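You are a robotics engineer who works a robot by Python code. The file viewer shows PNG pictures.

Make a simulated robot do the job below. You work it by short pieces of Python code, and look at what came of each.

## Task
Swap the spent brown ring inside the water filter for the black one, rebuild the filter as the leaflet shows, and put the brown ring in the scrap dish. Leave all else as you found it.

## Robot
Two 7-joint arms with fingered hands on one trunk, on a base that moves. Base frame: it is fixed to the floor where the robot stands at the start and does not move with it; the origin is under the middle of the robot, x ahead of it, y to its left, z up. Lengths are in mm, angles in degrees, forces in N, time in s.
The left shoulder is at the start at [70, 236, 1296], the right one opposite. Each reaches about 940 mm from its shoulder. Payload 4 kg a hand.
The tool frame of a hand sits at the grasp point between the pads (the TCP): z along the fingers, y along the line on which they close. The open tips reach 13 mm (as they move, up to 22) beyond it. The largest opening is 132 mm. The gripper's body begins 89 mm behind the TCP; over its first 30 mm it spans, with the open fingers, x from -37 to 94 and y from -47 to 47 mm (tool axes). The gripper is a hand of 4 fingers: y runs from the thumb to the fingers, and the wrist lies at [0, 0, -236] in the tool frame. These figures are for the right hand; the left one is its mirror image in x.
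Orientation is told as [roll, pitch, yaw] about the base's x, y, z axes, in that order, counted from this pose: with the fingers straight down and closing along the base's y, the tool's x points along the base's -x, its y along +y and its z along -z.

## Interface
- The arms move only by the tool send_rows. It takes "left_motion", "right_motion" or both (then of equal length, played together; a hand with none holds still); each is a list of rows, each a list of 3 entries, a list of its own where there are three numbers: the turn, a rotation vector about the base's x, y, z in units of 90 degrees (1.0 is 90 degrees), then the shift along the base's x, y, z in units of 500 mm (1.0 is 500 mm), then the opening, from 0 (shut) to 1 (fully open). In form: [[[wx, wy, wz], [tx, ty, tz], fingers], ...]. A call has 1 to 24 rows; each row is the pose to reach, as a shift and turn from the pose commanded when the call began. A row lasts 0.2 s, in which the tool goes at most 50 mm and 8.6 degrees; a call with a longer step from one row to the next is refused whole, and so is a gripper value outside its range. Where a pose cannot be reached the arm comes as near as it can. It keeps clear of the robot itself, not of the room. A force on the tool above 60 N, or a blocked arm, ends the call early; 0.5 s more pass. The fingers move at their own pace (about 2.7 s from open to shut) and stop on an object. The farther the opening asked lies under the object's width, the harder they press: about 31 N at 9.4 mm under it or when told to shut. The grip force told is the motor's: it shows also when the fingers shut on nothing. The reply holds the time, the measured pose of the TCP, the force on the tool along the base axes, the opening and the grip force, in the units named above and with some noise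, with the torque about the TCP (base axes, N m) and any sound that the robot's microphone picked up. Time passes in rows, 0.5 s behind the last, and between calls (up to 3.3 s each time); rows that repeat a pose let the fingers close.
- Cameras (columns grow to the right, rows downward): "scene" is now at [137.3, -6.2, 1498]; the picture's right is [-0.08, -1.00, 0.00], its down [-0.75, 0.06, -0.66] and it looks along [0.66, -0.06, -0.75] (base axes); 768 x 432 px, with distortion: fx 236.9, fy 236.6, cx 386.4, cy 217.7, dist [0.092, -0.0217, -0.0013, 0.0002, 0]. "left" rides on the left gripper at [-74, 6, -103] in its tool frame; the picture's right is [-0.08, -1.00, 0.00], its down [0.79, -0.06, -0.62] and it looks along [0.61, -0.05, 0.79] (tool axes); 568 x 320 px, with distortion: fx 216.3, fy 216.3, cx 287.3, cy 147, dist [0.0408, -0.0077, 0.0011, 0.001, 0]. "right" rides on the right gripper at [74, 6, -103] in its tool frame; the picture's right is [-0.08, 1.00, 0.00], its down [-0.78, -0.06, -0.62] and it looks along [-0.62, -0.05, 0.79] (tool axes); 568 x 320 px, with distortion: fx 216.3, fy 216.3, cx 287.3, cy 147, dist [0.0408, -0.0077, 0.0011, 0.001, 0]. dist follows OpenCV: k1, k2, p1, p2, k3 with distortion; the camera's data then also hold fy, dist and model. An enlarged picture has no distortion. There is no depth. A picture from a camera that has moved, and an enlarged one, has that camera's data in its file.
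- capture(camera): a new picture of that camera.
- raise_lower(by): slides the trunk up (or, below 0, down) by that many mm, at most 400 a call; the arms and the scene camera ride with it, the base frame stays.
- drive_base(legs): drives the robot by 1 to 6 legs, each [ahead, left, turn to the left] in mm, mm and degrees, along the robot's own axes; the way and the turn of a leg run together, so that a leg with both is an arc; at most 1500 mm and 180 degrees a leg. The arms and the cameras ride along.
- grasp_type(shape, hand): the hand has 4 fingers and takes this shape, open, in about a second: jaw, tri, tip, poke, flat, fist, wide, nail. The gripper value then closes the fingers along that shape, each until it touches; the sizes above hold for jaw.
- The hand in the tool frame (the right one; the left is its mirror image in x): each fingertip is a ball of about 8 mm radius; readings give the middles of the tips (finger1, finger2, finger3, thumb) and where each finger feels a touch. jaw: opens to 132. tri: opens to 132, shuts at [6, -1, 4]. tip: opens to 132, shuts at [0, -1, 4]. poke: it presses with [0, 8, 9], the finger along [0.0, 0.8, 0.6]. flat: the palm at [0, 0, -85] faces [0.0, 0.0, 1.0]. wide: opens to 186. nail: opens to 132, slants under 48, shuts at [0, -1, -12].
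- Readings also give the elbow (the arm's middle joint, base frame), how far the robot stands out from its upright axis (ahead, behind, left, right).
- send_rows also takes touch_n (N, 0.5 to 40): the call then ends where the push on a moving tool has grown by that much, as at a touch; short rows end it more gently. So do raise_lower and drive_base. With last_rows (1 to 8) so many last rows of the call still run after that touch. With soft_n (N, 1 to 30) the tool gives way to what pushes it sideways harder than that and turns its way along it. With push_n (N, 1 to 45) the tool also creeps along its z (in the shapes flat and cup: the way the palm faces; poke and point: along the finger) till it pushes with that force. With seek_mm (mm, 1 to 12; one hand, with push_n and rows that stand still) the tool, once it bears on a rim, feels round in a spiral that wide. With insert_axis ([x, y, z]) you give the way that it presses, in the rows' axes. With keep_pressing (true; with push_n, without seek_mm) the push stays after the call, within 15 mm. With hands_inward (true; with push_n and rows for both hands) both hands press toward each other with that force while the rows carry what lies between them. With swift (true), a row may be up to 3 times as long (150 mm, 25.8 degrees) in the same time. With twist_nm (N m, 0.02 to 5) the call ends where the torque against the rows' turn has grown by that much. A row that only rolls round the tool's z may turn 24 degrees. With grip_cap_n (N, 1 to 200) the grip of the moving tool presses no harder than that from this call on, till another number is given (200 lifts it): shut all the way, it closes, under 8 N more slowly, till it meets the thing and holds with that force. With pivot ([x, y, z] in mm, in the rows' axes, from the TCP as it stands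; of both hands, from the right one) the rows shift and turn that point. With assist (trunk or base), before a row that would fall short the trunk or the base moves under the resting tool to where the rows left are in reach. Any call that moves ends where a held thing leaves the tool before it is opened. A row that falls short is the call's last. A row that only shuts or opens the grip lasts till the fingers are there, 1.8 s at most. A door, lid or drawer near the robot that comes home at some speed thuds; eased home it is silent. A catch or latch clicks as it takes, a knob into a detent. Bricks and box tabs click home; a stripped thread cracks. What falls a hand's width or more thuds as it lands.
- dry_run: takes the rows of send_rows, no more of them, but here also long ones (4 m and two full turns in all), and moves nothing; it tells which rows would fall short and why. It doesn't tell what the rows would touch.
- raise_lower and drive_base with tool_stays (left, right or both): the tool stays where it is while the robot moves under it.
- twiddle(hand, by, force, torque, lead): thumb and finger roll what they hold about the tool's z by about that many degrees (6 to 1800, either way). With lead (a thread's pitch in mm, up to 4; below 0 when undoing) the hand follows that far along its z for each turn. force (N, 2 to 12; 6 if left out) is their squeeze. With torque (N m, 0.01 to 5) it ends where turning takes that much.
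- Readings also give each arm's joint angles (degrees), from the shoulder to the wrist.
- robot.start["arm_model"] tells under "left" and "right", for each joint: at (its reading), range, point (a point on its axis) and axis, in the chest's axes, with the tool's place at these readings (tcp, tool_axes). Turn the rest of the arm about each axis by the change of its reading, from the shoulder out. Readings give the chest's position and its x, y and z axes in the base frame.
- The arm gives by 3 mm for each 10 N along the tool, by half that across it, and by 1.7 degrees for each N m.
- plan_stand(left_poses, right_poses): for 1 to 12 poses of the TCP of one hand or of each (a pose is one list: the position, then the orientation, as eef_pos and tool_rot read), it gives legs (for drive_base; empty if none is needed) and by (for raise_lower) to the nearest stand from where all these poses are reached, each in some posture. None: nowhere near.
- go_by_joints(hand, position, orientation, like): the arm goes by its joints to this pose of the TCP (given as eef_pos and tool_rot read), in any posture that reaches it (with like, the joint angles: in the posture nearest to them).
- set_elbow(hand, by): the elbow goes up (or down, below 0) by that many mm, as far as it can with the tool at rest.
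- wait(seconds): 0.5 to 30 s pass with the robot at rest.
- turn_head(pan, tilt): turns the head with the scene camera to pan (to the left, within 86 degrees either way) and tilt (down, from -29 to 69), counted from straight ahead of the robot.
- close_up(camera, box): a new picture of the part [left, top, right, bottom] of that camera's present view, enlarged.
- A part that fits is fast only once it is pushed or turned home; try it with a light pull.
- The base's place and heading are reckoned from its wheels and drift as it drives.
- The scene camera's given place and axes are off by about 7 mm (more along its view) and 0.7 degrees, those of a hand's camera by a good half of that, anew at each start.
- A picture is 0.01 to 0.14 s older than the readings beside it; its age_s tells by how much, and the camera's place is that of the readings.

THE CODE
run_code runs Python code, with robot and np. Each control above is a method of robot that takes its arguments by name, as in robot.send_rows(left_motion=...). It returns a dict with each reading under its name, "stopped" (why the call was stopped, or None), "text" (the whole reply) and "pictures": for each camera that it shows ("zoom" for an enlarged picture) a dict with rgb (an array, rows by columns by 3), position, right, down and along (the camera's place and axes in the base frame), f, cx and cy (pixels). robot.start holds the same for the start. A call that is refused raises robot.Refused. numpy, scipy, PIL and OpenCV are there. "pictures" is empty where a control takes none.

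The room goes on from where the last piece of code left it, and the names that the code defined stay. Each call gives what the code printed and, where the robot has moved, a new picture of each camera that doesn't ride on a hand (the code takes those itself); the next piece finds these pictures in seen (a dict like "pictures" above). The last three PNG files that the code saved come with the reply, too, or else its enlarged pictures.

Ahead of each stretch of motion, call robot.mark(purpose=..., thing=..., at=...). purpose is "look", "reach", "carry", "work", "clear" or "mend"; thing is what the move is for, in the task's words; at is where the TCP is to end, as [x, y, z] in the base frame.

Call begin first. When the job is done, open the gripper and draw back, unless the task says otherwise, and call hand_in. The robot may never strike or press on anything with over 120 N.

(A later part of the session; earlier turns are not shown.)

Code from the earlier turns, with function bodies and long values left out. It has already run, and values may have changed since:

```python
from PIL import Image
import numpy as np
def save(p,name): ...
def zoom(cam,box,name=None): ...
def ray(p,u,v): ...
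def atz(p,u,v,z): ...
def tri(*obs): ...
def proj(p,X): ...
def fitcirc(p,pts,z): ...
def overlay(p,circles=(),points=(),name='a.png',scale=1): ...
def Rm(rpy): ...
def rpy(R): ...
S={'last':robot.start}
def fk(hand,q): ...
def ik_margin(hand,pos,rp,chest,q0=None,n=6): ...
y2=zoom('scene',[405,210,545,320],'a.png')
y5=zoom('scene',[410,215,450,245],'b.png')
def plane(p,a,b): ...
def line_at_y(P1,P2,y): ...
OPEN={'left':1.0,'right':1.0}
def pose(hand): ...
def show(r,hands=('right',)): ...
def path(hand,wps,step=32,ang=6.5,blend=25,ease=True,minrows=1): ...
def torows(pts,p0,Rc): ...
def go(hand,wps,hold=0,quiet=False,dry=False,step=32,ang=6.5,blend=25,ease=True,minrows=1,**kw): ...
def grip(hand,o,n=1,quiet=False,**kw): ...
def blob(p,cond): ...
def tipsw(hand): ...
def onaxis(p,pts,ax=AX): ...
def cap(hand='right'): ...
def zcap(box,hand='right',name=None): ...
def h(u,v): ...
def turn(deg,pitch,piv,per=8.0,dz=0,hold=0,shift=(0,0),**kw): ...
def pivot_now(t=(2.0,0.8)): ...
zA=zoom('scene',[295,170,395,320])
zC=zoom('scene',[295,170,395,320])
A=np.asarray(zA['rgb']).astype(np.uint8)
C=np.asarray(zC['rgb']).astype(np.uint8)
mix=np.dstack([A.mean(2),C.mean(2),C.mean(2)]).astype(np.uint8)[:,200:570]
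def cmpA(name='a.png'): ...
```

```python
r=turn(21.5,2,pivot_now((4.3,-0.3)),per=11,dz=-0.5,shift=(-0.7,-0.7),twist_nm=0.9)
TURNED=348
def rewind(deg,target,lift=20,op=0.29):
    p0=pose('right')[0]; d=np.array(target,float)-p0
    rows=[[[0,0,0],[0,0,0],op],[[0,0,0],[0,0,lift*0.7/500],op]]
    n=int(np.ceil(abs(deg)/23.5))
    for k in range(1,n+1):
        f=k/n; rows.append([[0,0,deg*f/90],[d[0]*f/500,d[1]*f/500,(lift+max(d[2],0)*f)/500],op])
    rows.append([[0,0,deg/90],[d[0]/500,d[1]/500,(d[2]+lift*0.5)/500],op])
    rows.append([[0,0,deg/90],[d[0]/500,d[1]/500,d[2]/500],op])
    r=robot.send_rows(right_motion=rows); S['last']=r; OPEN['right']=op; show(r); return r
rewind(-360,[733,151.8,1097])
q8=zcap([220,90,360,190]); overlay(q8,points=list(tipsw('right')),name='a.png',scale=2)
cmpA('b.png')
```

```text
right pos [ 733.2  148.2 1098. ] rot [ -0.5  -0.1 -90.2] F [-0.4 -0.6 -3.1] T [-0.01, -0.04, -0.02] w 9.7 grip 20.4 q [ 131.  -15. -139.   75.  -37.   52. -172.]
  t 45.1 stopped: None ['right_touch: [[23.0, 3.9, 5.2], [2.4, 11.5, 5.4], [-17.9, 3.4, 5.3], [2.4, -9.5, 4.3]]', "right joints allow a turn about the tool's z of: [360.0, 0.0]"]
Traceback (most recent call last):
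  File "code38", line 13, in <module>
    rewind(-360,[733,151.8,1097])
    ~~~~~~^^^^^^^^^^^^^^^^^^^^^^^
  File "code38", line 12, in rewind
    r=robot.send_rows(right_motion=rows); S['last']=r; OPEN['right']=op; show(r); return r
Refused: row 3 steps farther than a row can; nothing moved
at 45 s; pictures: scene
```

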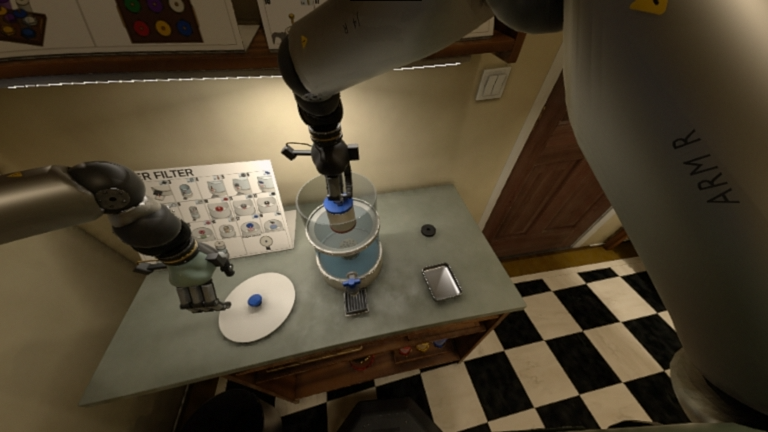

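```python
def rewind(deg,target,lift=20,op=0.29):
    p0=pose('right')[0]; d=np.array(target,float)-p0
    up=[d[0]/500,d[1]/500,(lift+max(d[2],0))/500]
    rows=[[[0,0,0],[0,0,0],op],[[0,0,np.sign(deg)*2/90],up,op]]
    n=int(np.ceil(abs(deg)/23))
    for k in range(1,n+1):
        rows.append([[0,0,deg*k/n/90],up,op])
    rows.append([[0,0,deg/90],[d[0]/500,d[1]/500,(d[2]+lift*0.4)/500],op])
    rows.append([[0,0,deg/90],[d[0]/500,d[1]/500,d[2]/500],op])
    r=robot.send_rows(right_motion=rows); S['last']=r; OPEN['right']=op; show(r); return r
rewind(-360,[733,151.8,1096.5])
q8=zcap([220,90,360,190]); overlay(q8,points=list(tipsw('right')),name='a.png',scale=2)
cmpA('b.png')
```

```text
right pos [ 733.1  151.4 1095.2] rot [ -0.2  -0.1 -90.3] F [0.  0.1 0.6] T [-0.03, -0.05, 0.01] w 38.8 grip 0.1 q [ 117.  -10. -116.   64.  -74.   37.  164.]
  t 51.3 stopped: None ["right joints allow a turn about the tool's z of: [10.0, -150.0]"]
[ 300.2   66.9 1504.1]
at 51 s; pictures: scene, a.png, b.png
```

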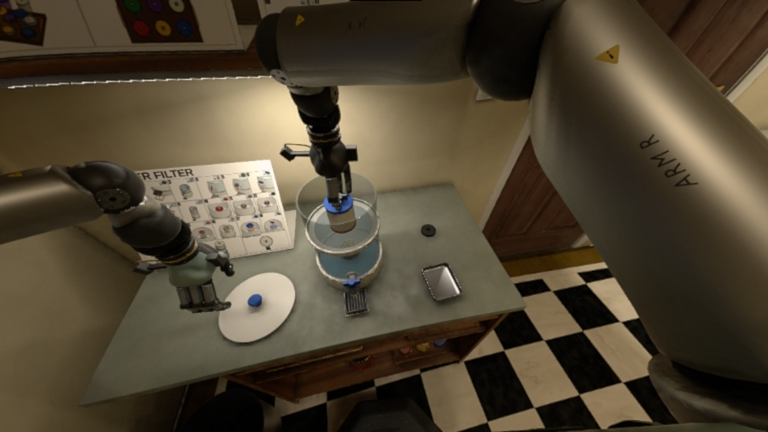

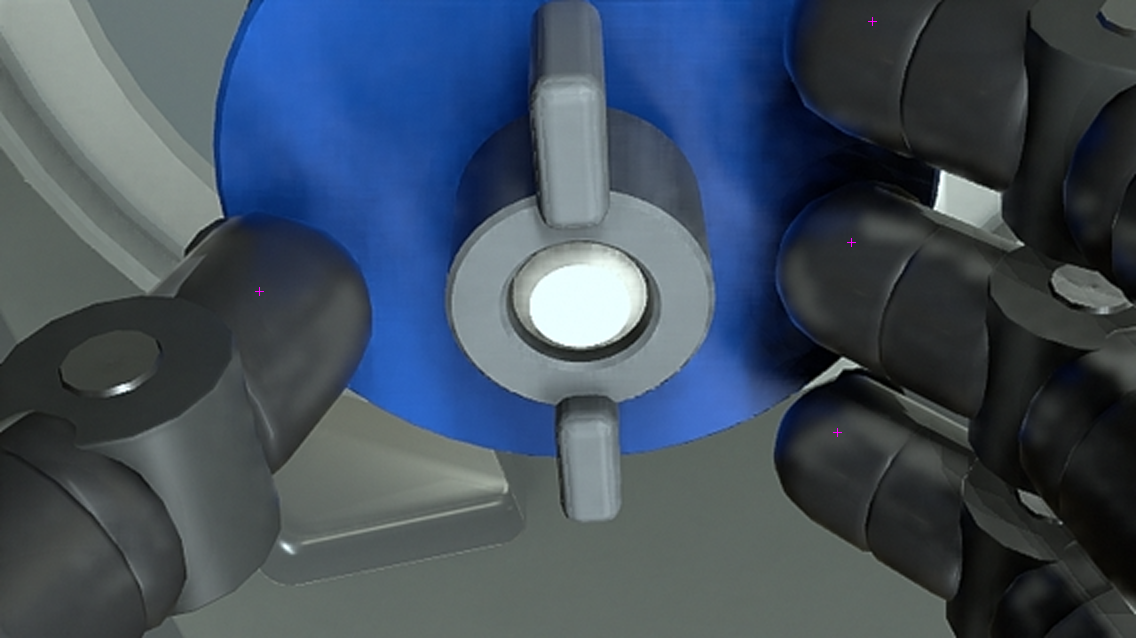

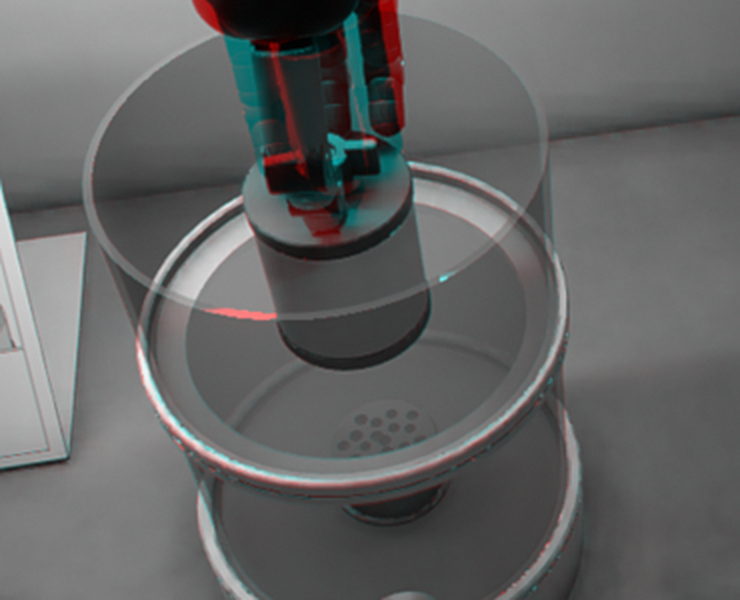

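```python
r=robot.send_rows(right_motion=[[[0,0,0],[0.3/500,0.8/500,1.0/500],0.2]]+[[[0,0,0],[0.3/500,0.8/500,1.0/500],0.0]]*4,grip_cap_n=20); S['last']=r; OPEN['right']=0; show(r)
r=turn(358,2.4,pivot_now((1.5,-0.3)),per=18,hold=2,twist_nm=0.6); TURNED+=358
cmpA('a.png')
q9=zcap([220,90,360,190],name='b.png')
zoom('scene',[318,180,360,215],'c.png');
```

```text
right pos [ 734.6  151.7 1098.5] rot [ -0.1  -0.1 -90.3] F [ 1.1 -0.5  1. ] T [0.0, 0.01, 0.01] w 15.2 grip 9.2 q [ 117.  -10. -116.   64.  -74.   37.  164.]
  t 53.3 stopped: None ['left_mean force: [0.35, 0.11, -0.26]', 'right_mean force: [0.47, -0.41, 0.54]', 'right_touch: [[22.5, 2.9, 5.8], -, [-22.0, 2.2, 6.3], [2.1, -11.7, 4.5]]', "right joints allow a turn about the tool's z of: [10.0, -150.0]"]
right pos [ 733.9  150.6 1099.1] rot [  0.   -0.1 -91.9] F [ 0.2 -2.5  0.4] T [0.0, -0.03, -0.03] w 13.8 grip 19.9 q [ 131.  -16. -139.   74.  -36.   52. -170.]
  t 57.8 stopped: None ['left_mean force: [0.21, 0.14, 0.19]', 'right_mean force: [0.52, -2.95, 0.6]', 'right_touch: [[22.2, 4.3, 5.9], [1.9, 10.2, 4.5], [-20.4, 2.3, 4.9], [2.1, -11.3, 2.8]]', "right joints allow a turn about the tool's z of: [360.0, 0.0]"]
[ 300.    66.2 1503.6]
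at 58 s; pictures: scene, a.png, b.png, c.png
```

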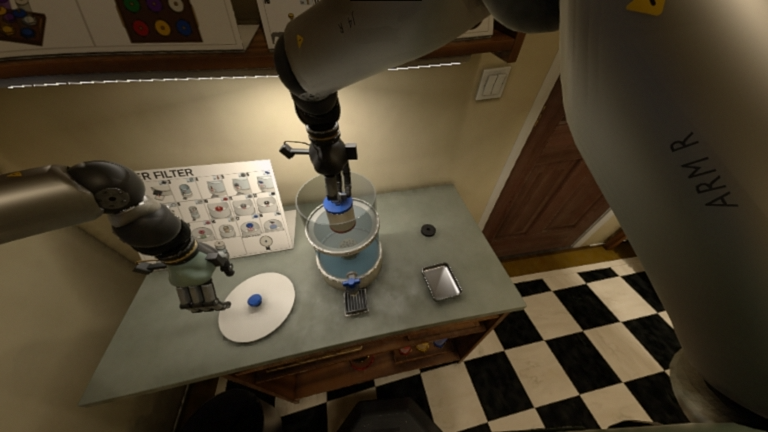

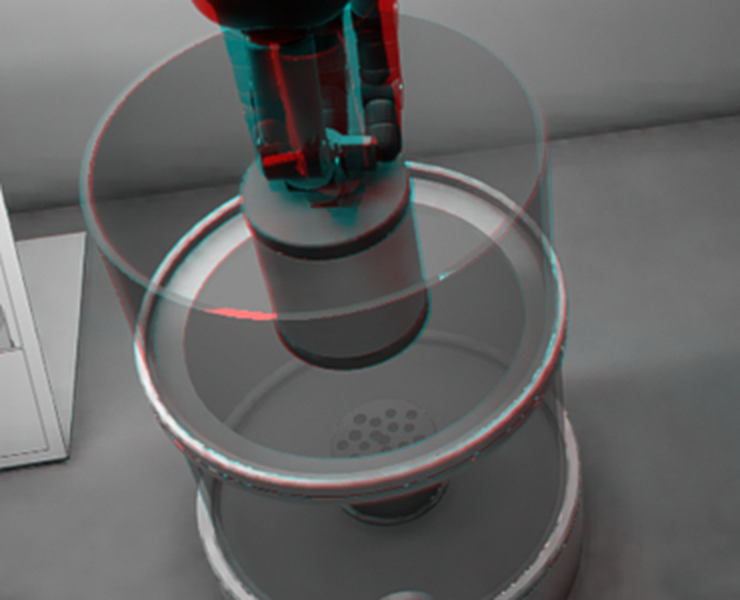

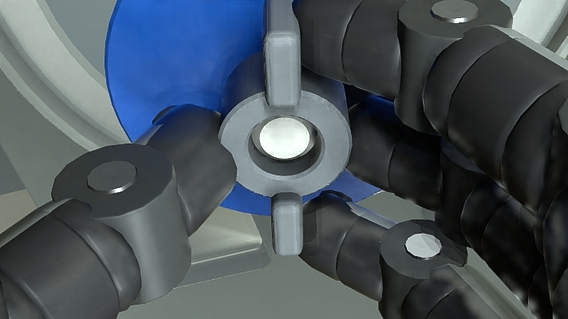

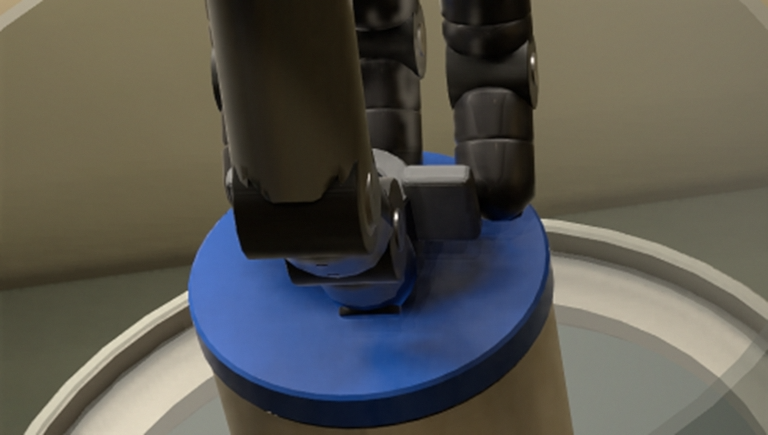

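```python
rows=[[[0,0,0],[0,-1.5/500,z/500],0.0] for z in (0.7,1.4,2.1,2.8,3.5,3.5,3.5)]
r=robot.send_rows(right_motion=rows,touch_n=3.5); S['last']=r; show(r)
cmpA('a.png')
q10=zcap([220,90,360,190],name='b.png')
```

```text
right pos [ 733.9  150.4 1099.3] rot [ -0.1  -0.3 -92.2] F [-2.2 -0.3 -0.2] T [-0.03, 0.02, 0.03] w 13.0 grip 17.9 q [ 131.  -15. -139.   75.  -36.   52. -169.]
  t 59.3 stopped: stopped in row 5 (right hand): the force on the tool changed by as much as was asked; the commanded pose now lies on the row's line, as far along as the tool got ['right_touch: [[22.3, 3.5, 4.4], [2.4, 11.3, 3.9], [-19.7, 2.1, 5.0], [1.8, -11.7, 2.4]]', "right joints allow a turn about the tool's z of: [360.0, -10.0]", "stopped in row 5 (right hand): the force on the tool changed by as much as was asked; the commanded pose now lies on the row's line, as far along as the tool got"]
[ 299.9   66.8 1503.6]
at 59 s; pictures: scene, a.png, b.png
```

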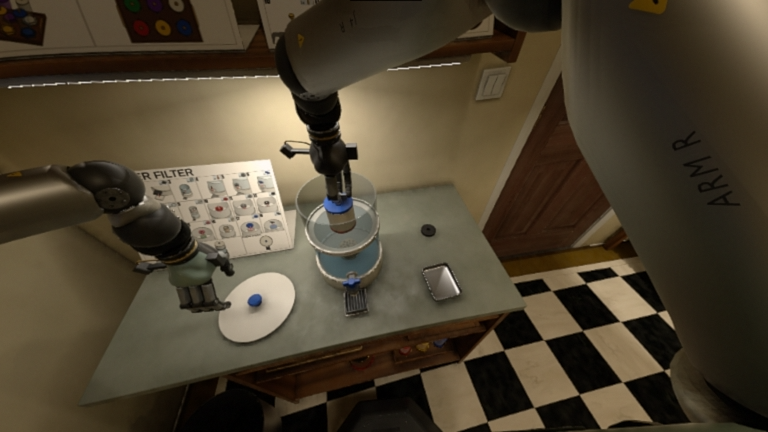

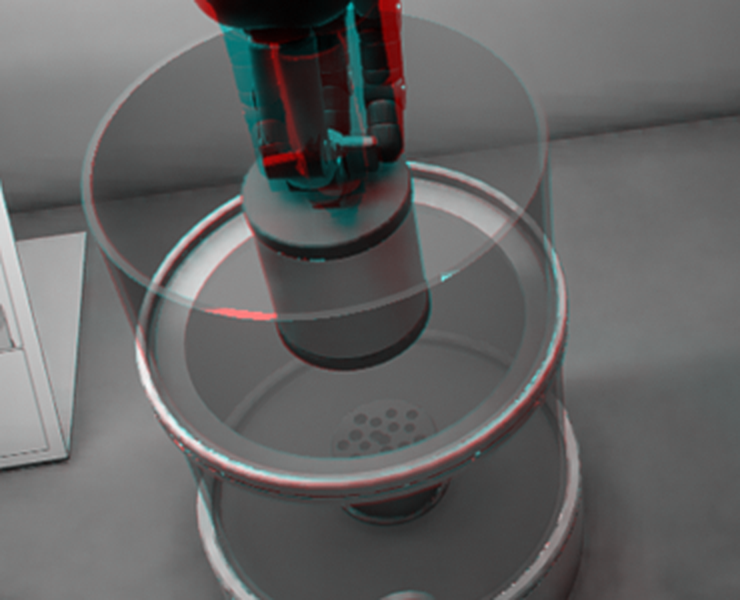

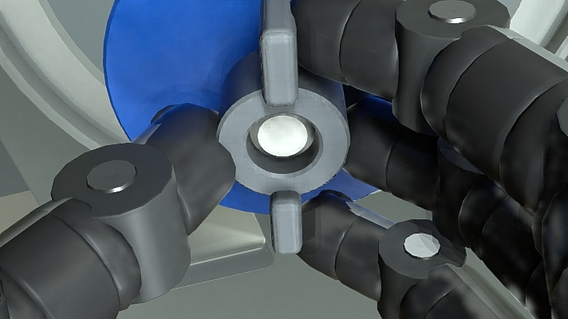

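```python
def stroke(z,extra=1.5):
    global TURNED
    yaw=S['last']['right_tool_rot'][2]
    rewind(-360+(-90.5-yaw),[733.5,152,z])
    r=robot.send_rows(right_motion=[[[0,0,0],[0,0,0],0.0]]*3,grip_cap_n=20); S['last']=r; OPEN['right']=0; show(r)
    r=turn(359,3,pivot_now((1.5,-0.3)),per=18,hold=2,dz=extra,shift=(-0.5,-1.5),twist_nm=0.6); TURNED+=359
    return r
stroke(1100.0)
cmpA('a.png')
q11=zcap([220,90,360,190],name='b.png')
zoom('scene',[318,180,360,215],'c.png');
```

```text
right pos [ 733.9  151.9 1099.8] rot [ -0.1  -0.1 -90.5] F [-0.7  0.5 -0.9] T [0.04, 0.01, 0.0] w 37.4 grip 0.1 q [ 118.  -10. -117.   64.  -73.   38.  165.]
  t 64.8 stopped: None ["right joints allow a turn about the tool's z of: [10.0, -140.0]"]
right pos [ 733.5  150.9 1099.6] rot [  0.   -0.1 -90.5] F [ 1.7 -1.4 -0.2] T [-0.01, 0.02, -0.02] w 14.3 grip 19.9 q [ 118.  -10. -117.   64.  -73.   38.  165.]
  t 66.7 stopped: None ['left_mean force: [0.12, 0.22, 0.12]', 'right_mean force: [0.5, -0.24, 0.1]', 'right_touch: [[23.2, 3.9, 5.0], [2.5, 11.0, 5.6], [-20.7, 1.0, 4.6], [2.1, -11.8, 2.5]]', "right joints allow a turn about the tool's z of: [10.0, -140.0]"]
right pos [ 732.5  149.5 1102.8] rot [ -0.1  -0.1 -91.8] F [ 1.4  0.6 -3.9] T [-0.03, -0.04, -0.07] w 12.3 grip 19.9 q [ 132.  -15. -140.   75.  -35.   53. -169.]
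  t 71.3 stopped: None ['left_mean force: [0.28, -0.07, 0.03]', 'right_mean force: [1.08, -0.96, -2.84]', 'right_touch: [[23.1, 2.6, 4.6], [1.9, 10.2, 5.0], [-19.0, 1.4, 5.5], [2.5, -12.4, 2.7]]', "right joints allow a turn about the tool's z of: [360.0, 0.0]"]
[ 300.8   66.6 1503.6]
at 71 s; pictures: scene, a.png, b.png, c.png
```

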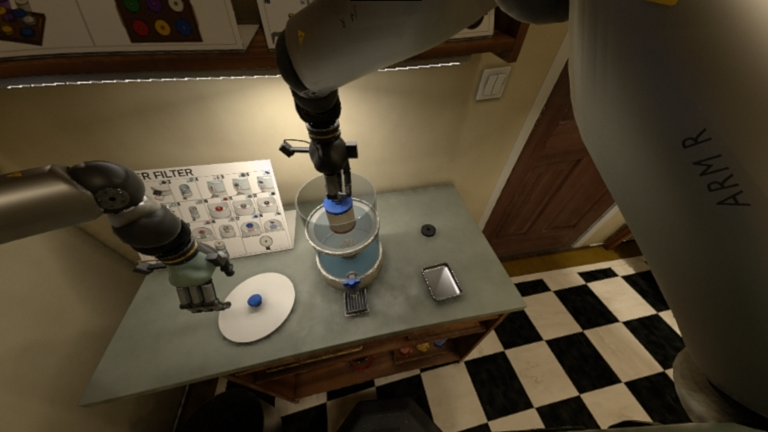

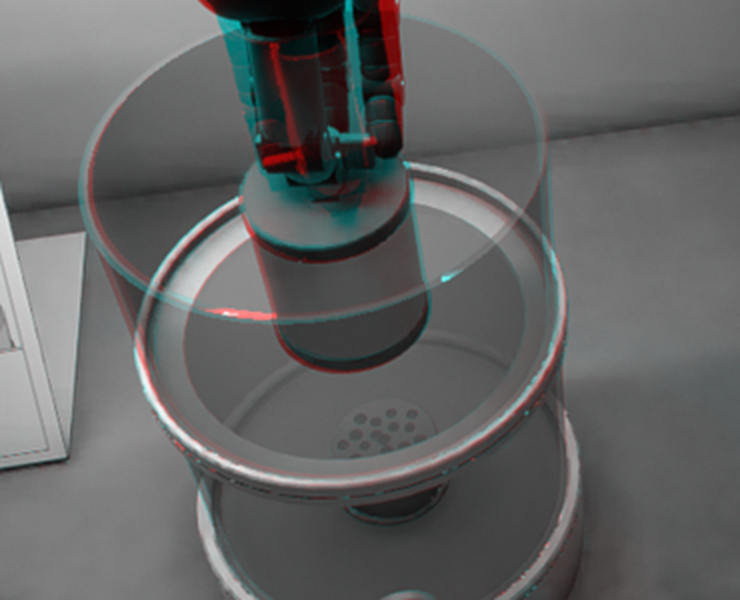

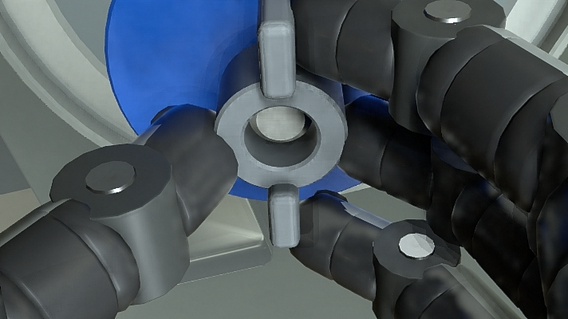

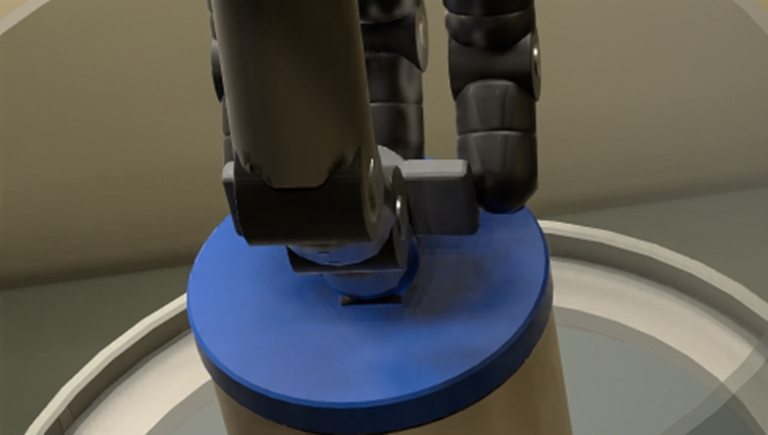

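```python
stroke(1102.5,extra=1.2)
q12=zcap([220,90,360,190],name='b.png')
zoom('scene',[318,180,360,215],'c.png');
```

```text
right pos [ 733.5  152.8 1104.9] rot [ -0.3   0.2 -90.6] F [ 0.6 -0.1  0.1] T [0.01, -0.02, 0.02] w 38.3 grip 0.2 q [ 117.  -10. -116.   63.  -75.   38.  163.]
  t 76.8 stopped: None ["right joints allow a turn about the tool's z of: [10.0, -150.0]"]
right pos [ 733.1  152.1 1104.7] rot [ -0.3   0.2 -90.5] F [ 1.2 -1.6  1.2] T [-0.02, -0.06, 0.0] w 13.3 grip 19.8 q [ 117.  -10. -115.   64.  -75.   37.  163.]
  t 79.0 stopped: None ['left_mean force: [-0.05, 0.04, -0.06]', 'right_mean force: [0.07, -0.42, 0.02]', 'right_touch: [[23.5, 1.8, 5.2], [2.0, 10.1, 4.3], [-21.6, 0.6, 4.0], [1.6, -12.7, 2.5]]', "right joints allow a turn about the tool's z of: [10.0, -150.0]"]
right pos [ 733.3  150.1 1108.2] rot [  0.   -0.4 -91.2] F [ 2.8 -2.3  0.3] T [0.0, -0.07, -0.03] w 12.8 grip 20.3 q [ 133.  -16. -140.   75.  -35.   54. -169.]
  t 83.4 stopped: None ['left_mean force: [-0.01, -0.2, -0.08]', 'right_mean force: [3.27, -1.61, 0.5]', 'right_touch: [[22.4, 1.8, 5.0], [2.3, 9.3, 4.6], [-20.9, -0.4, 5.6], [1.5, -12.3, 3.4]]', "right joints allow a turn about the tool's z of: [360.0, 0.0]"]
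at 83 s; pictures: scene, b.png, c.png
```

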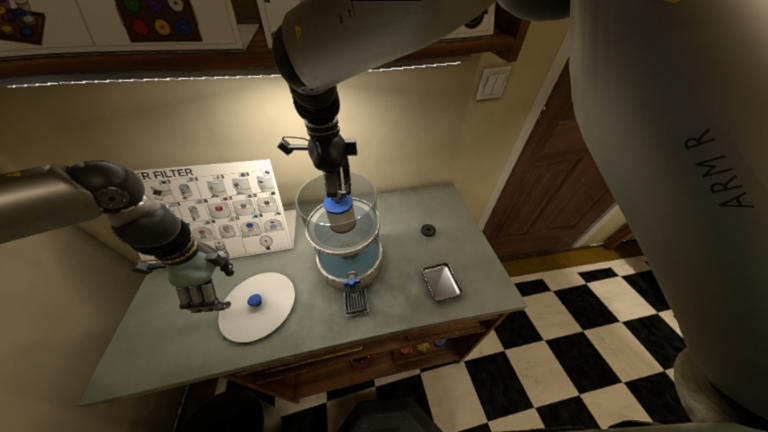

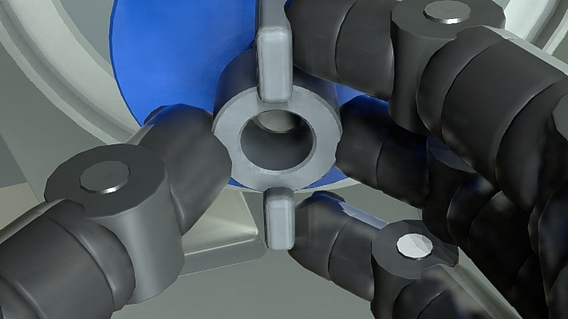

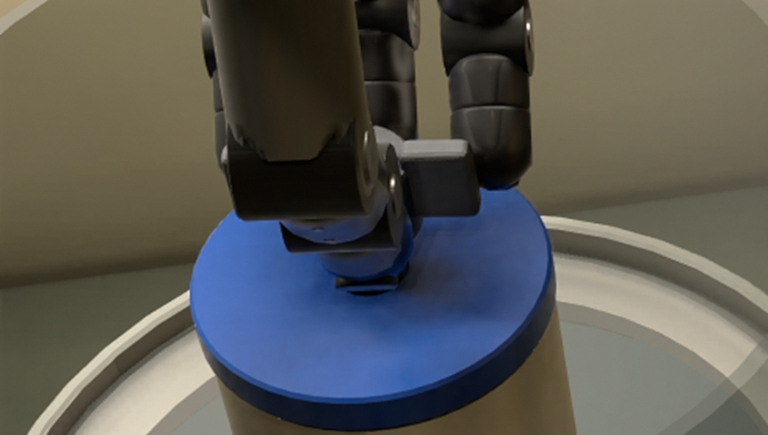

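```python
rows=[[[0,0,0],[1.5/500,-0.7/500,z/500],0.0] for z in (0.2,1.5,3,5,7,10,13,16)]
r=robot.send_rows(right_motion=rows,touch_n=3.5); S['last']=r; show(r)
q13=zcap([220,70,360,190],name='b.png')
zoom('scene',[318,180,360,215],'c.png');
```

```text
right pos [ 734.9  149.3 1125.9] rot [ -0.2  -0.2 -91.6] F [0.1 0.2 0.2] T [0.0, 0.04, 0.0] w 12.5 grip 20.1 q [ 134.  -16. -140.   74.  -35.   56. -170.]
  t 85.5 stopped: None ['right_touch: [[22.8, 2.6, 5.5], [1.6, 10.4, 4.7], [-20.0, -0.4, 5.3], [1.9, -13.3, 2.6]]', "right joints allow a turn about the tool's z of: [360.0, 0.0]"]
at 86 s; pictures: scene, b.png, c.png
```

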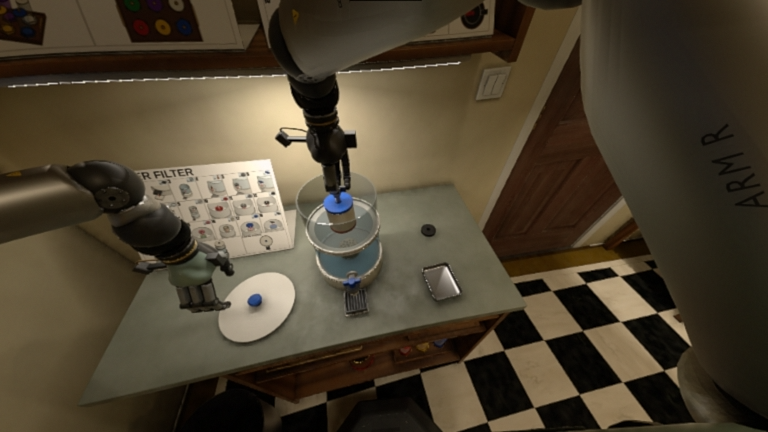

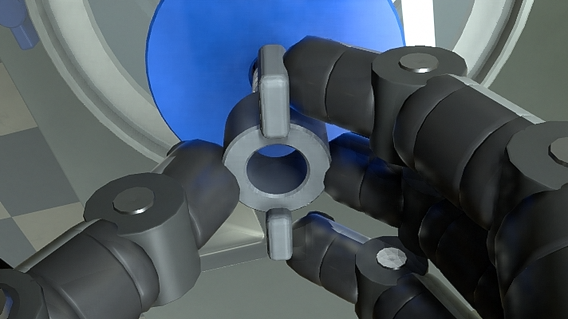

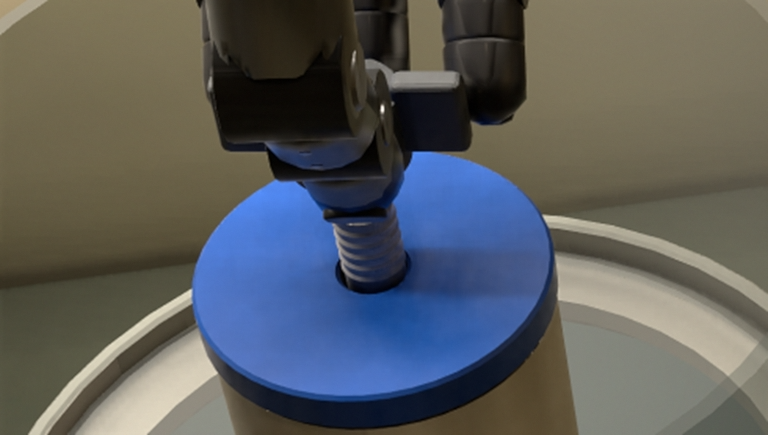

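```python
m1=zoom('scene',[365,180,535,335])
print('dish',[atz(y2,u,v,812) for u,v in ((183,226),(283,203),(342,322),(235,358))])
print('black',fitcirc(y5,[(255,205),(300,255),(370,276),(440,252),(471,205),(440,140),(390,117)],805),fitcirc(y5,[(335,192),(390,190),(362,170),(363,215)],805))
print('black foot',[fitcirc(y5,[(258,240),(300,287),(370,305),(440,283),(466,240)],z) for z in (790,793)])
SP={'nut':(562,0),'cap':(602,-275),'shell':(692,-265),'pink':(775,-256),'green':(762,-140),'yellow':(640,-20)}
overlay(m1,circles=[(x,y,792,36 if k in('cap','shell') else 26) for k,(x,y) in SP.items()],name='a.png')
for k,(x,y) in list(SP.items())+[('black',(840,-132))]:
    print(k,*ik_margin('right',[x,y,802],[0,0,180],np.array([165,72,1296]),q0=[80,30,-110,70,-60,0,-130]))
```

```text
dish [array([679.3, -83.4, 812. ]), array([ 693.7, -169.9,  812. ]), array([ 588.5, -188.6,  812. ]), array([ 567.7, -101.8,  812. ])]
black (array([ 841.1, -137.1]), np.float64(27.669838631236992), np.float64(0.8590508313186476)) (array([ 840.3, -137.6]), np.float64(7.305183162812011), np.float64(0.15825018501608135))
black foot [(array([ 843. , -139.1]), np.float64(27.91497140172329), np.float64(0.27967249324963817)), (array([ 840.8, -138.2]), np.float64(27.79663748310324), np.float64(0.27848693796338253))]
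nut [  83.4   19.  -117.4  107.2  -63.3  -14.2  -93.8] 0.005329502181440788 20.71737296471359 [ 565.3 -250.9 1244.3]
cap [  78.8   60.  -109.6  103.8  -62.6  -12.1 -138.2] 0.006127280161591813 21.35524914350888 [ 425.  -450.2 1247.6]
shell [  83.2   47.1 -113.9   85.2  -61.    -2.2 -141.6] 0.007322331050859797 23.00151942083646 [ 485.7 -399.1 1253.8]
pink [  84.4   32.8 -119.3   62.1  -59.    10.3 -146.6] 0.011087706155527836 24.99161983145745 [ 535.7 -329.1 1252. ]
green [  83.8   24.6 -116.1   68.2  -61.3    5.  -133.8] 0.007285997054317977 22.7134602290634 [ 556.  -282.7 1247.9]
yellow [  83.7   20.2 -115.5   93.9  -62.8   -7.5 -106.8] 0.00497743150651538 21.15233083999737 [ 564.  -257.4 1247.1]
black [  81.1    6.2 -127.6   32.9  -59.2   25.8 -143.1] 0.04034169495170791 19.404595646399656 [ 572.7 -176.7 1224.6]
at 86 s; pictures: a.png
```

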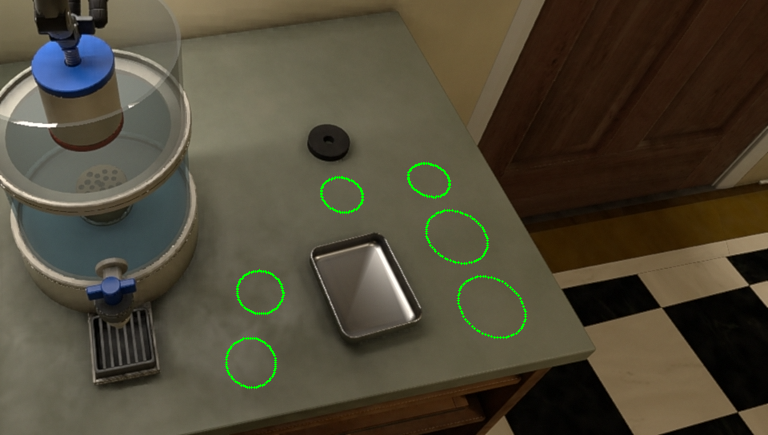

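```python
robot.mark(purpose='carry',thing='wing nut',at=[562,0,808])
go('right',[([728,143,1152],[0,0,-98]),([600,5,1130],[0,0,-135]),([562,0,1000],[0,0,-165]),([562,0,822],[0,0,180])],blend=35)
r=go('right',[([562,0,795],[0,0,180])],step=3,ease=False,touch_n=2.5)
n1=zcap([220,70,360,190],name='a.png'); zoom('scene',[365,270,435,325],'b.png');
```

```text
right pos [561.1   0.7 820.7] rot [  -0.1    0.2 -179.8] F [ 0.2 -0.2  0.1] T [0.0, 0.0, 0.0] w 12.6 grip 19.9 q [  94.   14. -128.  112.  -54.   -9.  -87.]
  t 90.3 stopped: None ['right_touch: [[22.6, 1.8, 4.5], [1.9, 8.6, 4.4], [-19.4, -0.3, 5.1], [1.6, -12.7, 2.8]]', "right joints allow a turn about the tool's z of: [270.0, -90.0]"]
right pos [562.2   1.  815.4] rot [  -0.2    0.2 -179.8] F [-0.2  0.9  0.4] T [-0.01, 0.01, 0.0] w 13.1 grip 20.2 q [  93.   15. -127.  111.  -55.  -10.  -88.]
  t 91.5 stopped: stopped in row 4 (right hand): the force on the tool changed by as much as was asked; the commanded pose now lies on the row's line, as far along as the tool got ['right_touch: [[22.8, 1.3, 5.2], [1.1, 9.0, 4.3], [-19.2, 0.1, 4.6], [2.1, -12.4, 3.1]]', "right joints allow a turn about the tool's z of: [270.0, -90.0]", "stopped in row 4 (right hand): the force on the tool changed by as much as was asked; the commanded pose now lies on the row's line, as far along as the tool got"]
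at 92 s; pictures: scene, a.png, b.png
```

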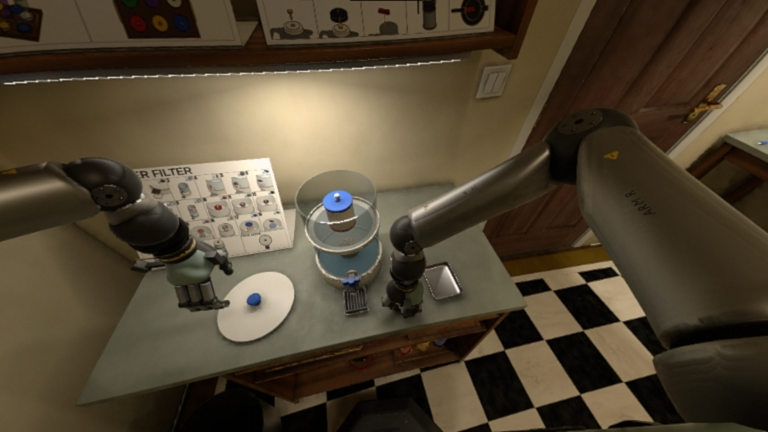

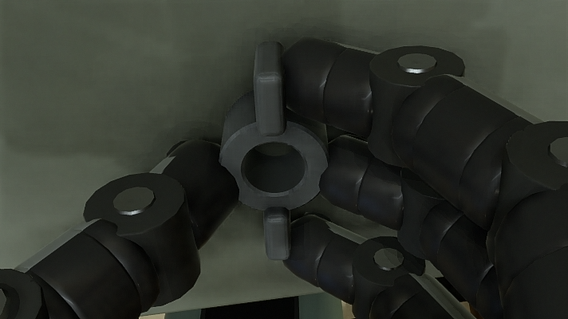

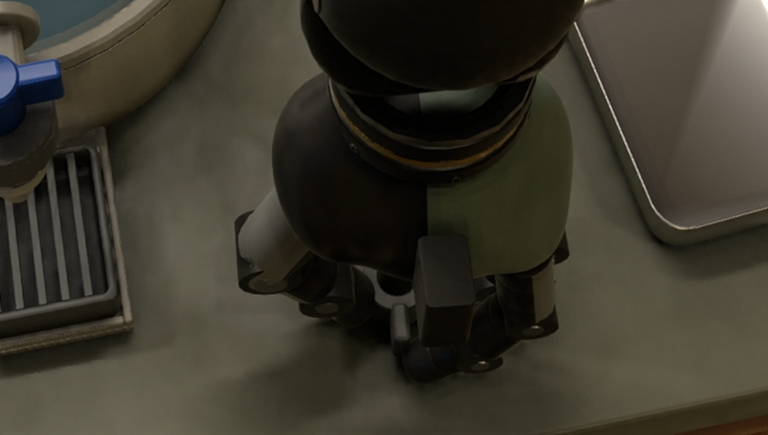

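```python
NUTP=pose('right')[0].copy()
robot.mark(purpose='clear',thing='wing nut',at=[562,0,860])
grip('right',0.28,quiet=True)
robot.mark(purpose='reach',thing='blue cap',at=[733,152,1081])
go('right',[(NUTP+[0,0,45],[0,0,180],0.32),([585,0,1100],None,0.6),([660,75,1150],None,0.7),([733,152,1140],None,0.7)],blend=35)
c2=zcap([190,40,400,190]); overlay(c2,circles=[(733,152,1097,6.2),(733,152,1079.5,36)],points=list(tipsw('right')),name='a.png',scale=2)
s2=zoom('scene',[318,180,360,215],'b.png'); zoom('scene',[385,285,425,315],'c.png');
```

```text
right pos [ 732.3  151.8 1139.2] rot [  0.   -0.1 179.9] F [ 0.3 -0.1  0.2] T [0.0, -0.03, -0.01] w 90.7 grip 0.0 q [ 125.  -12. -121.   64.  -70.   47. -105.]
  t 98.0 stopped: None ["right joints allow a turn about the tool's z of: [280.0, -90.0]"]
at 98 s; pictures: scene, a.png, b.png, c.png
```

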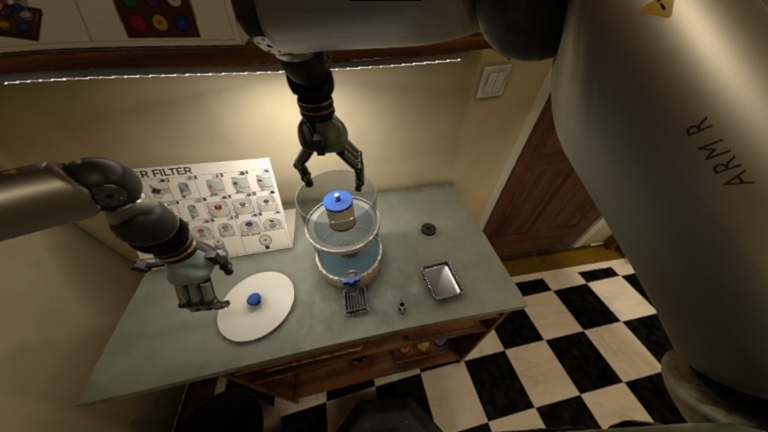

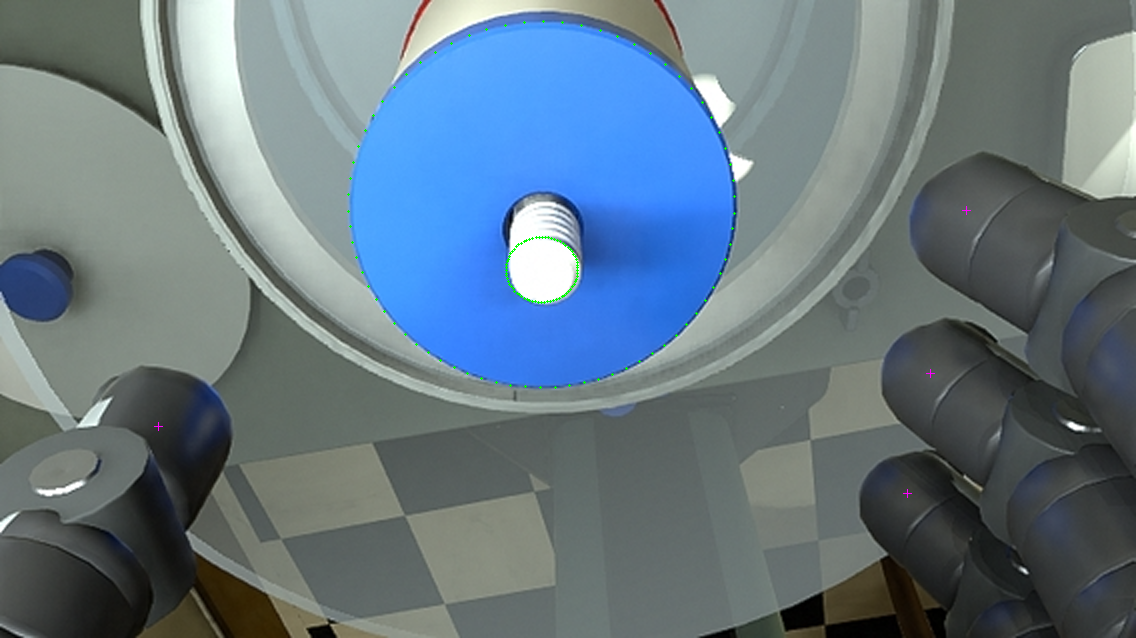

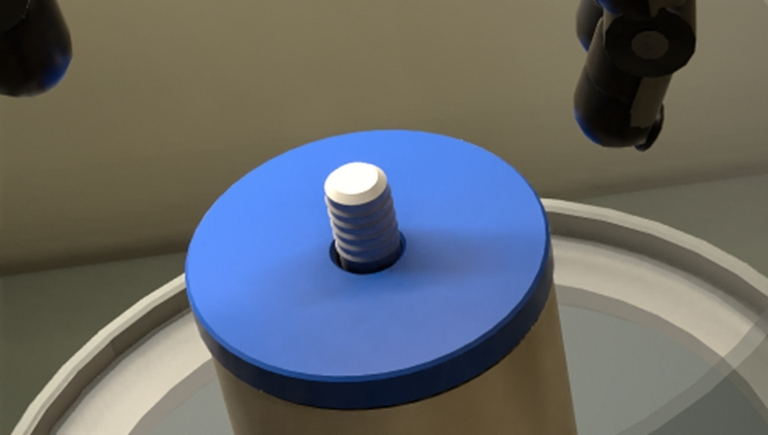

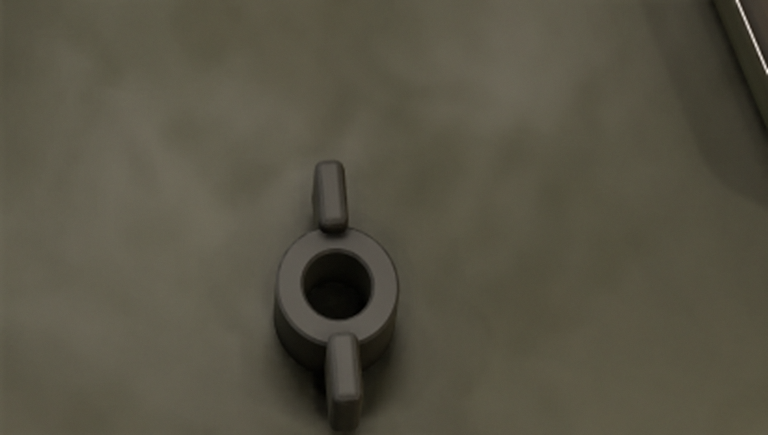

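```python
go('right',[([734,152,1081.5],[0,0,180],0.66)],step=22)
c3=zcap([190,60,400,210]); overlay(c3,circles=[(733,152,1097,6.2),(733,152,1079.5,36)],points=list(tipsw('right')),name='a.png',scale=2)
s3=zoom('scene',[305,178,375,228],'b.png')
```

```text
right pos [ 734.6  153.1 1081.8] rot [  0.   -0.1 179.9] F [ 0.4  0.4 -0.9] T [-0.01, -0.04, -0.02] w 88.6 grip 0.1 q [ 119.  -11. -121.   66.  -67.   40. -102.]
  t 99.5 stopped: None ["right joints allow a turn about the tool's z of: [280.0, -90.0]"]
at 100 s; pictures: scene, a.png, b.png
```

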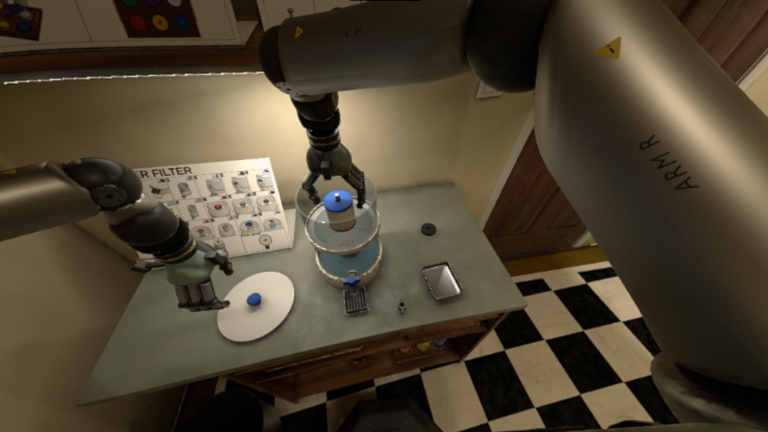

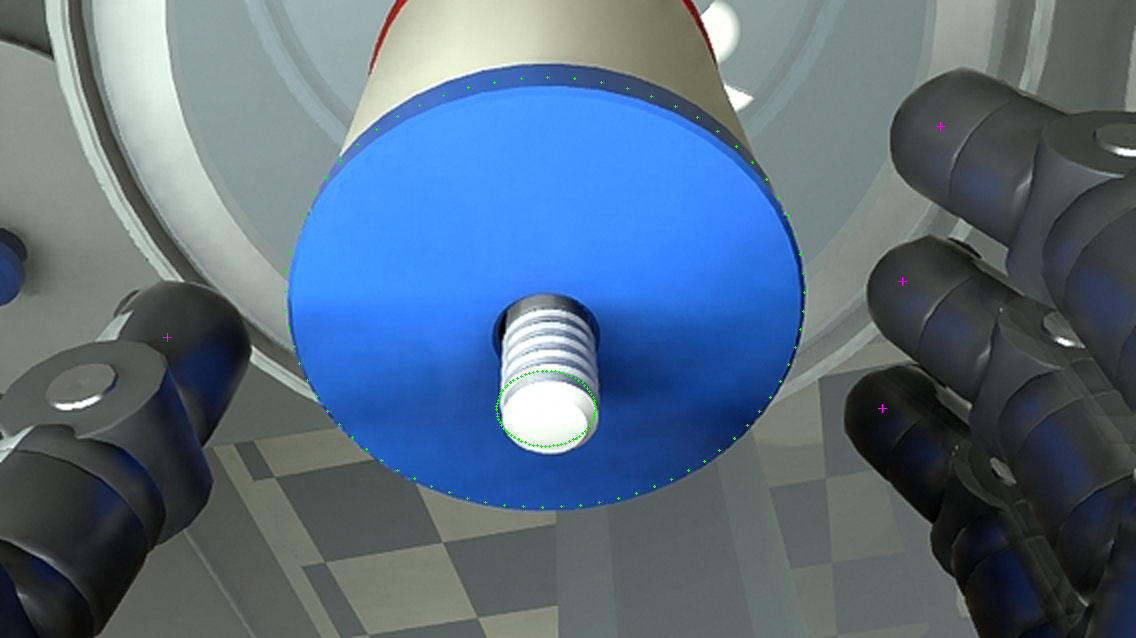

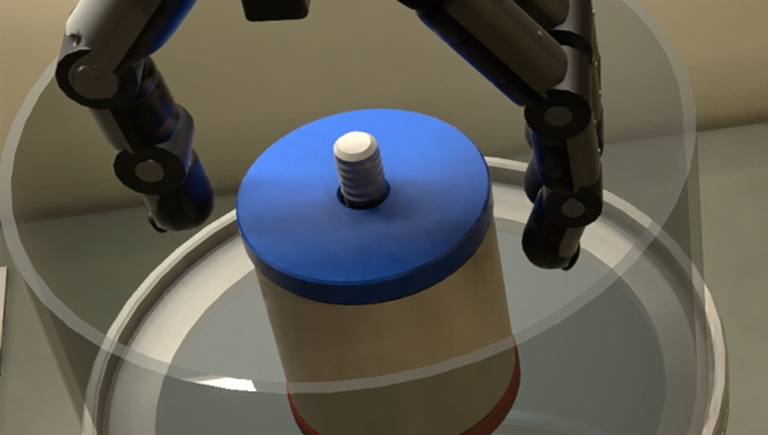

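```python
def close(n=4,cap=10,shift=(0,0,0),hand='right'):
    s=[float(x)/500 for x in shift]
    r=robot.send_rows(**{hand+'_motion':[[[0,0,0],s,0.0]]*n},grip_cap_n=cap); S['last']=r; OPEN[hand]=0; show(r,(hand,)); print(r[hand+'_fingertips']); return r
close(4,10,(0,0.5,0))
CAPG=pose('right')[0].copy()
c4=zcap([190,60,400,210],name='a.png')
robot.mark(purpose='carry',thing='blue cap',at=[602,-283,813])
go('right',[(CAPG+[0,0,32],None)],step=7,touch_n=5)
c5=zcap([190,60,400,210],name='b.png'); s4=zoom('scene',[305,178,375,228],'c.png')
```

```text
right pos [ 733.8  153.8 1081.1] rot [  0.   -0.1 179.9] F [-0.2 -0.6  0. ] T [-0.01, 0.02, 0.03] w 59.8 grip 9.7 q [ 119.  -11. -121.   66.  -67.   40. -102.]
  t 102.0 stopped: None ['left_mean force: [0.01, -0.19, -0.17]', 'right_mean force: [0.29, -0.56, 0.12]', 'right_touch: [[19.9, 26.0, 5.3], [0.6, 34.0, 5.3], [-18.4, 29.4, 5.3], [-1.3, -35.6, 4.1]]', "right joints allow a turn about the tool's z of: [280.0, -90.0]"]
[[23.8, 31.4, 4.4], [-0.2, 40.1, 4.7], [-23.5, 35.0, 4.5], [0.3, -43.8, 4.1]]
right pos [ 733.6  152.1 1114.6] rot [  0.   -0.1 179.9] F [ 0.8  0.2 -1. ] T [0.05, 0.0, 0.01] w 60.0 grip 9.5 q [ 122.  -12. -121.   65.  -68.   44. -103.]
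  t 104.0 stopped: None ['right_touch: [[20.6, 26.3, 5.0], [1.4, 33.7, 5.0], [-19.4, 28.8, 5.1], [-0.7, -36.9, 4.4]]', "right joints allow a turn about the tool's z of: [280.0, -90.0]"]
at 104 s; pictures: scene, a.png, b.png, c.png
```

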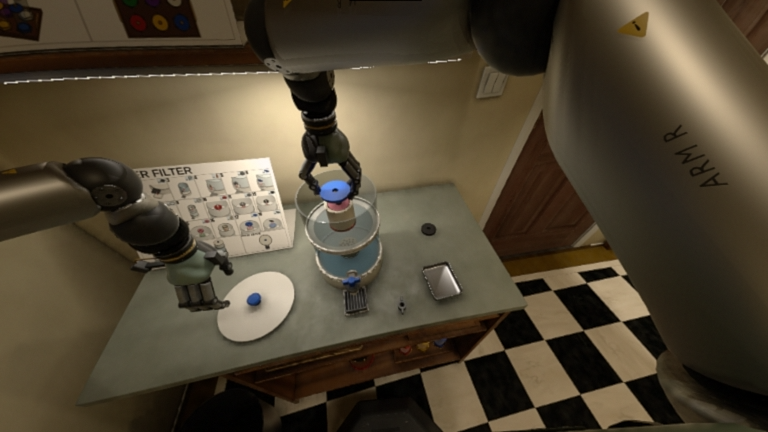

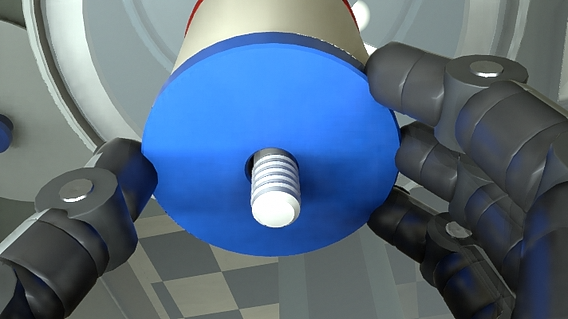

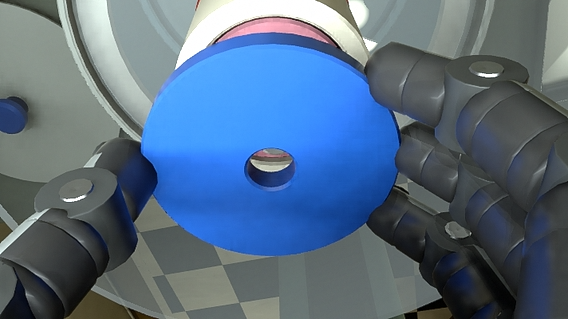

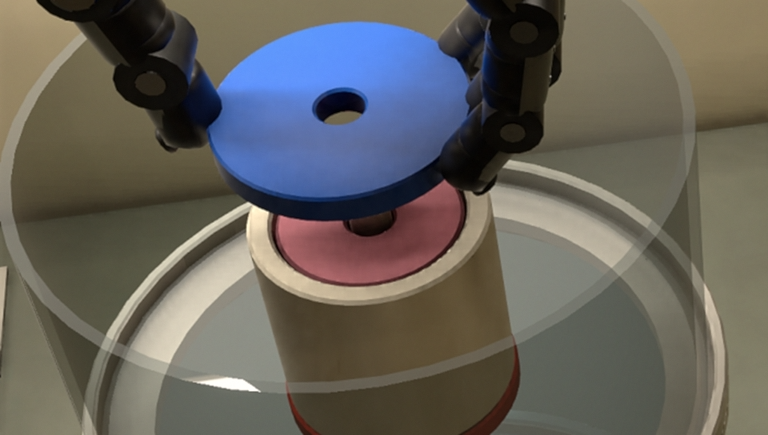

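```python
def setdown(xy,zt,yaw=180,via=None,zsafe=1150,touch=2.5):
    p=pose('right')[0]
    w=[([p[0],p[1]-3,max(zsafe,p[2]+5)],None)]
    if via is None: via=[([xy[0]*0.6+p[0]*0.4,min(-20,xy[1]*0.5),zsafe-5],None),([xy[0],xy[1],zt+130],[0,0,yaw])]
    go('right',w+via+[([xy[0],xy[1],zt+9],[0,0,yaw])],blend=35,step=36,quiet=True)
    return go('right',[([xy[0],xy[1],zt-8],[0,0,yaw])],step=3,ease=False,touch_n=touch)
robot.mark(purpose='carry',thing='blue cap',at=[602,-283,812])
setdown((602,-283),812)
CAPP=pose('right')[0].copy()
zcap([190,60,400,210],name='a.png'); s5=zoom('scene',[315,183,365,228],'b.png')
```

```text
right pos [ 601.8 -283.5  814.3] rot [  0.1   0.1 179.8] F [ 0.1 -0.5  0.7] T [-0.01, 0.0, -0.04] w 59.9 grip 9.9 q [  90.   60. -121.  107.  -60.   -9. -136.]
  t 110.9 stopped: stopped in row 4 (right hand): the force on the tool changed by as much as was asked; the commanded pose now lies on the row's line, as far along as the tool got ['right_touch: [[19.8, 25.5, 5.2], [1.4, 33.2, 4.8], [-19.0, 29.7, 7.5], [-1.0, -36.4, 4.1]]', "right joints allow a turn about the tool's z of: [310.0, -40.0]", "stopped in row 4 (right hand): the force on the tool changed by as much as was asked; the commanded pose now lies on the row's line, as far along as the tool got"]
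at 111 s; pictures: scene, a.png, b.png
```

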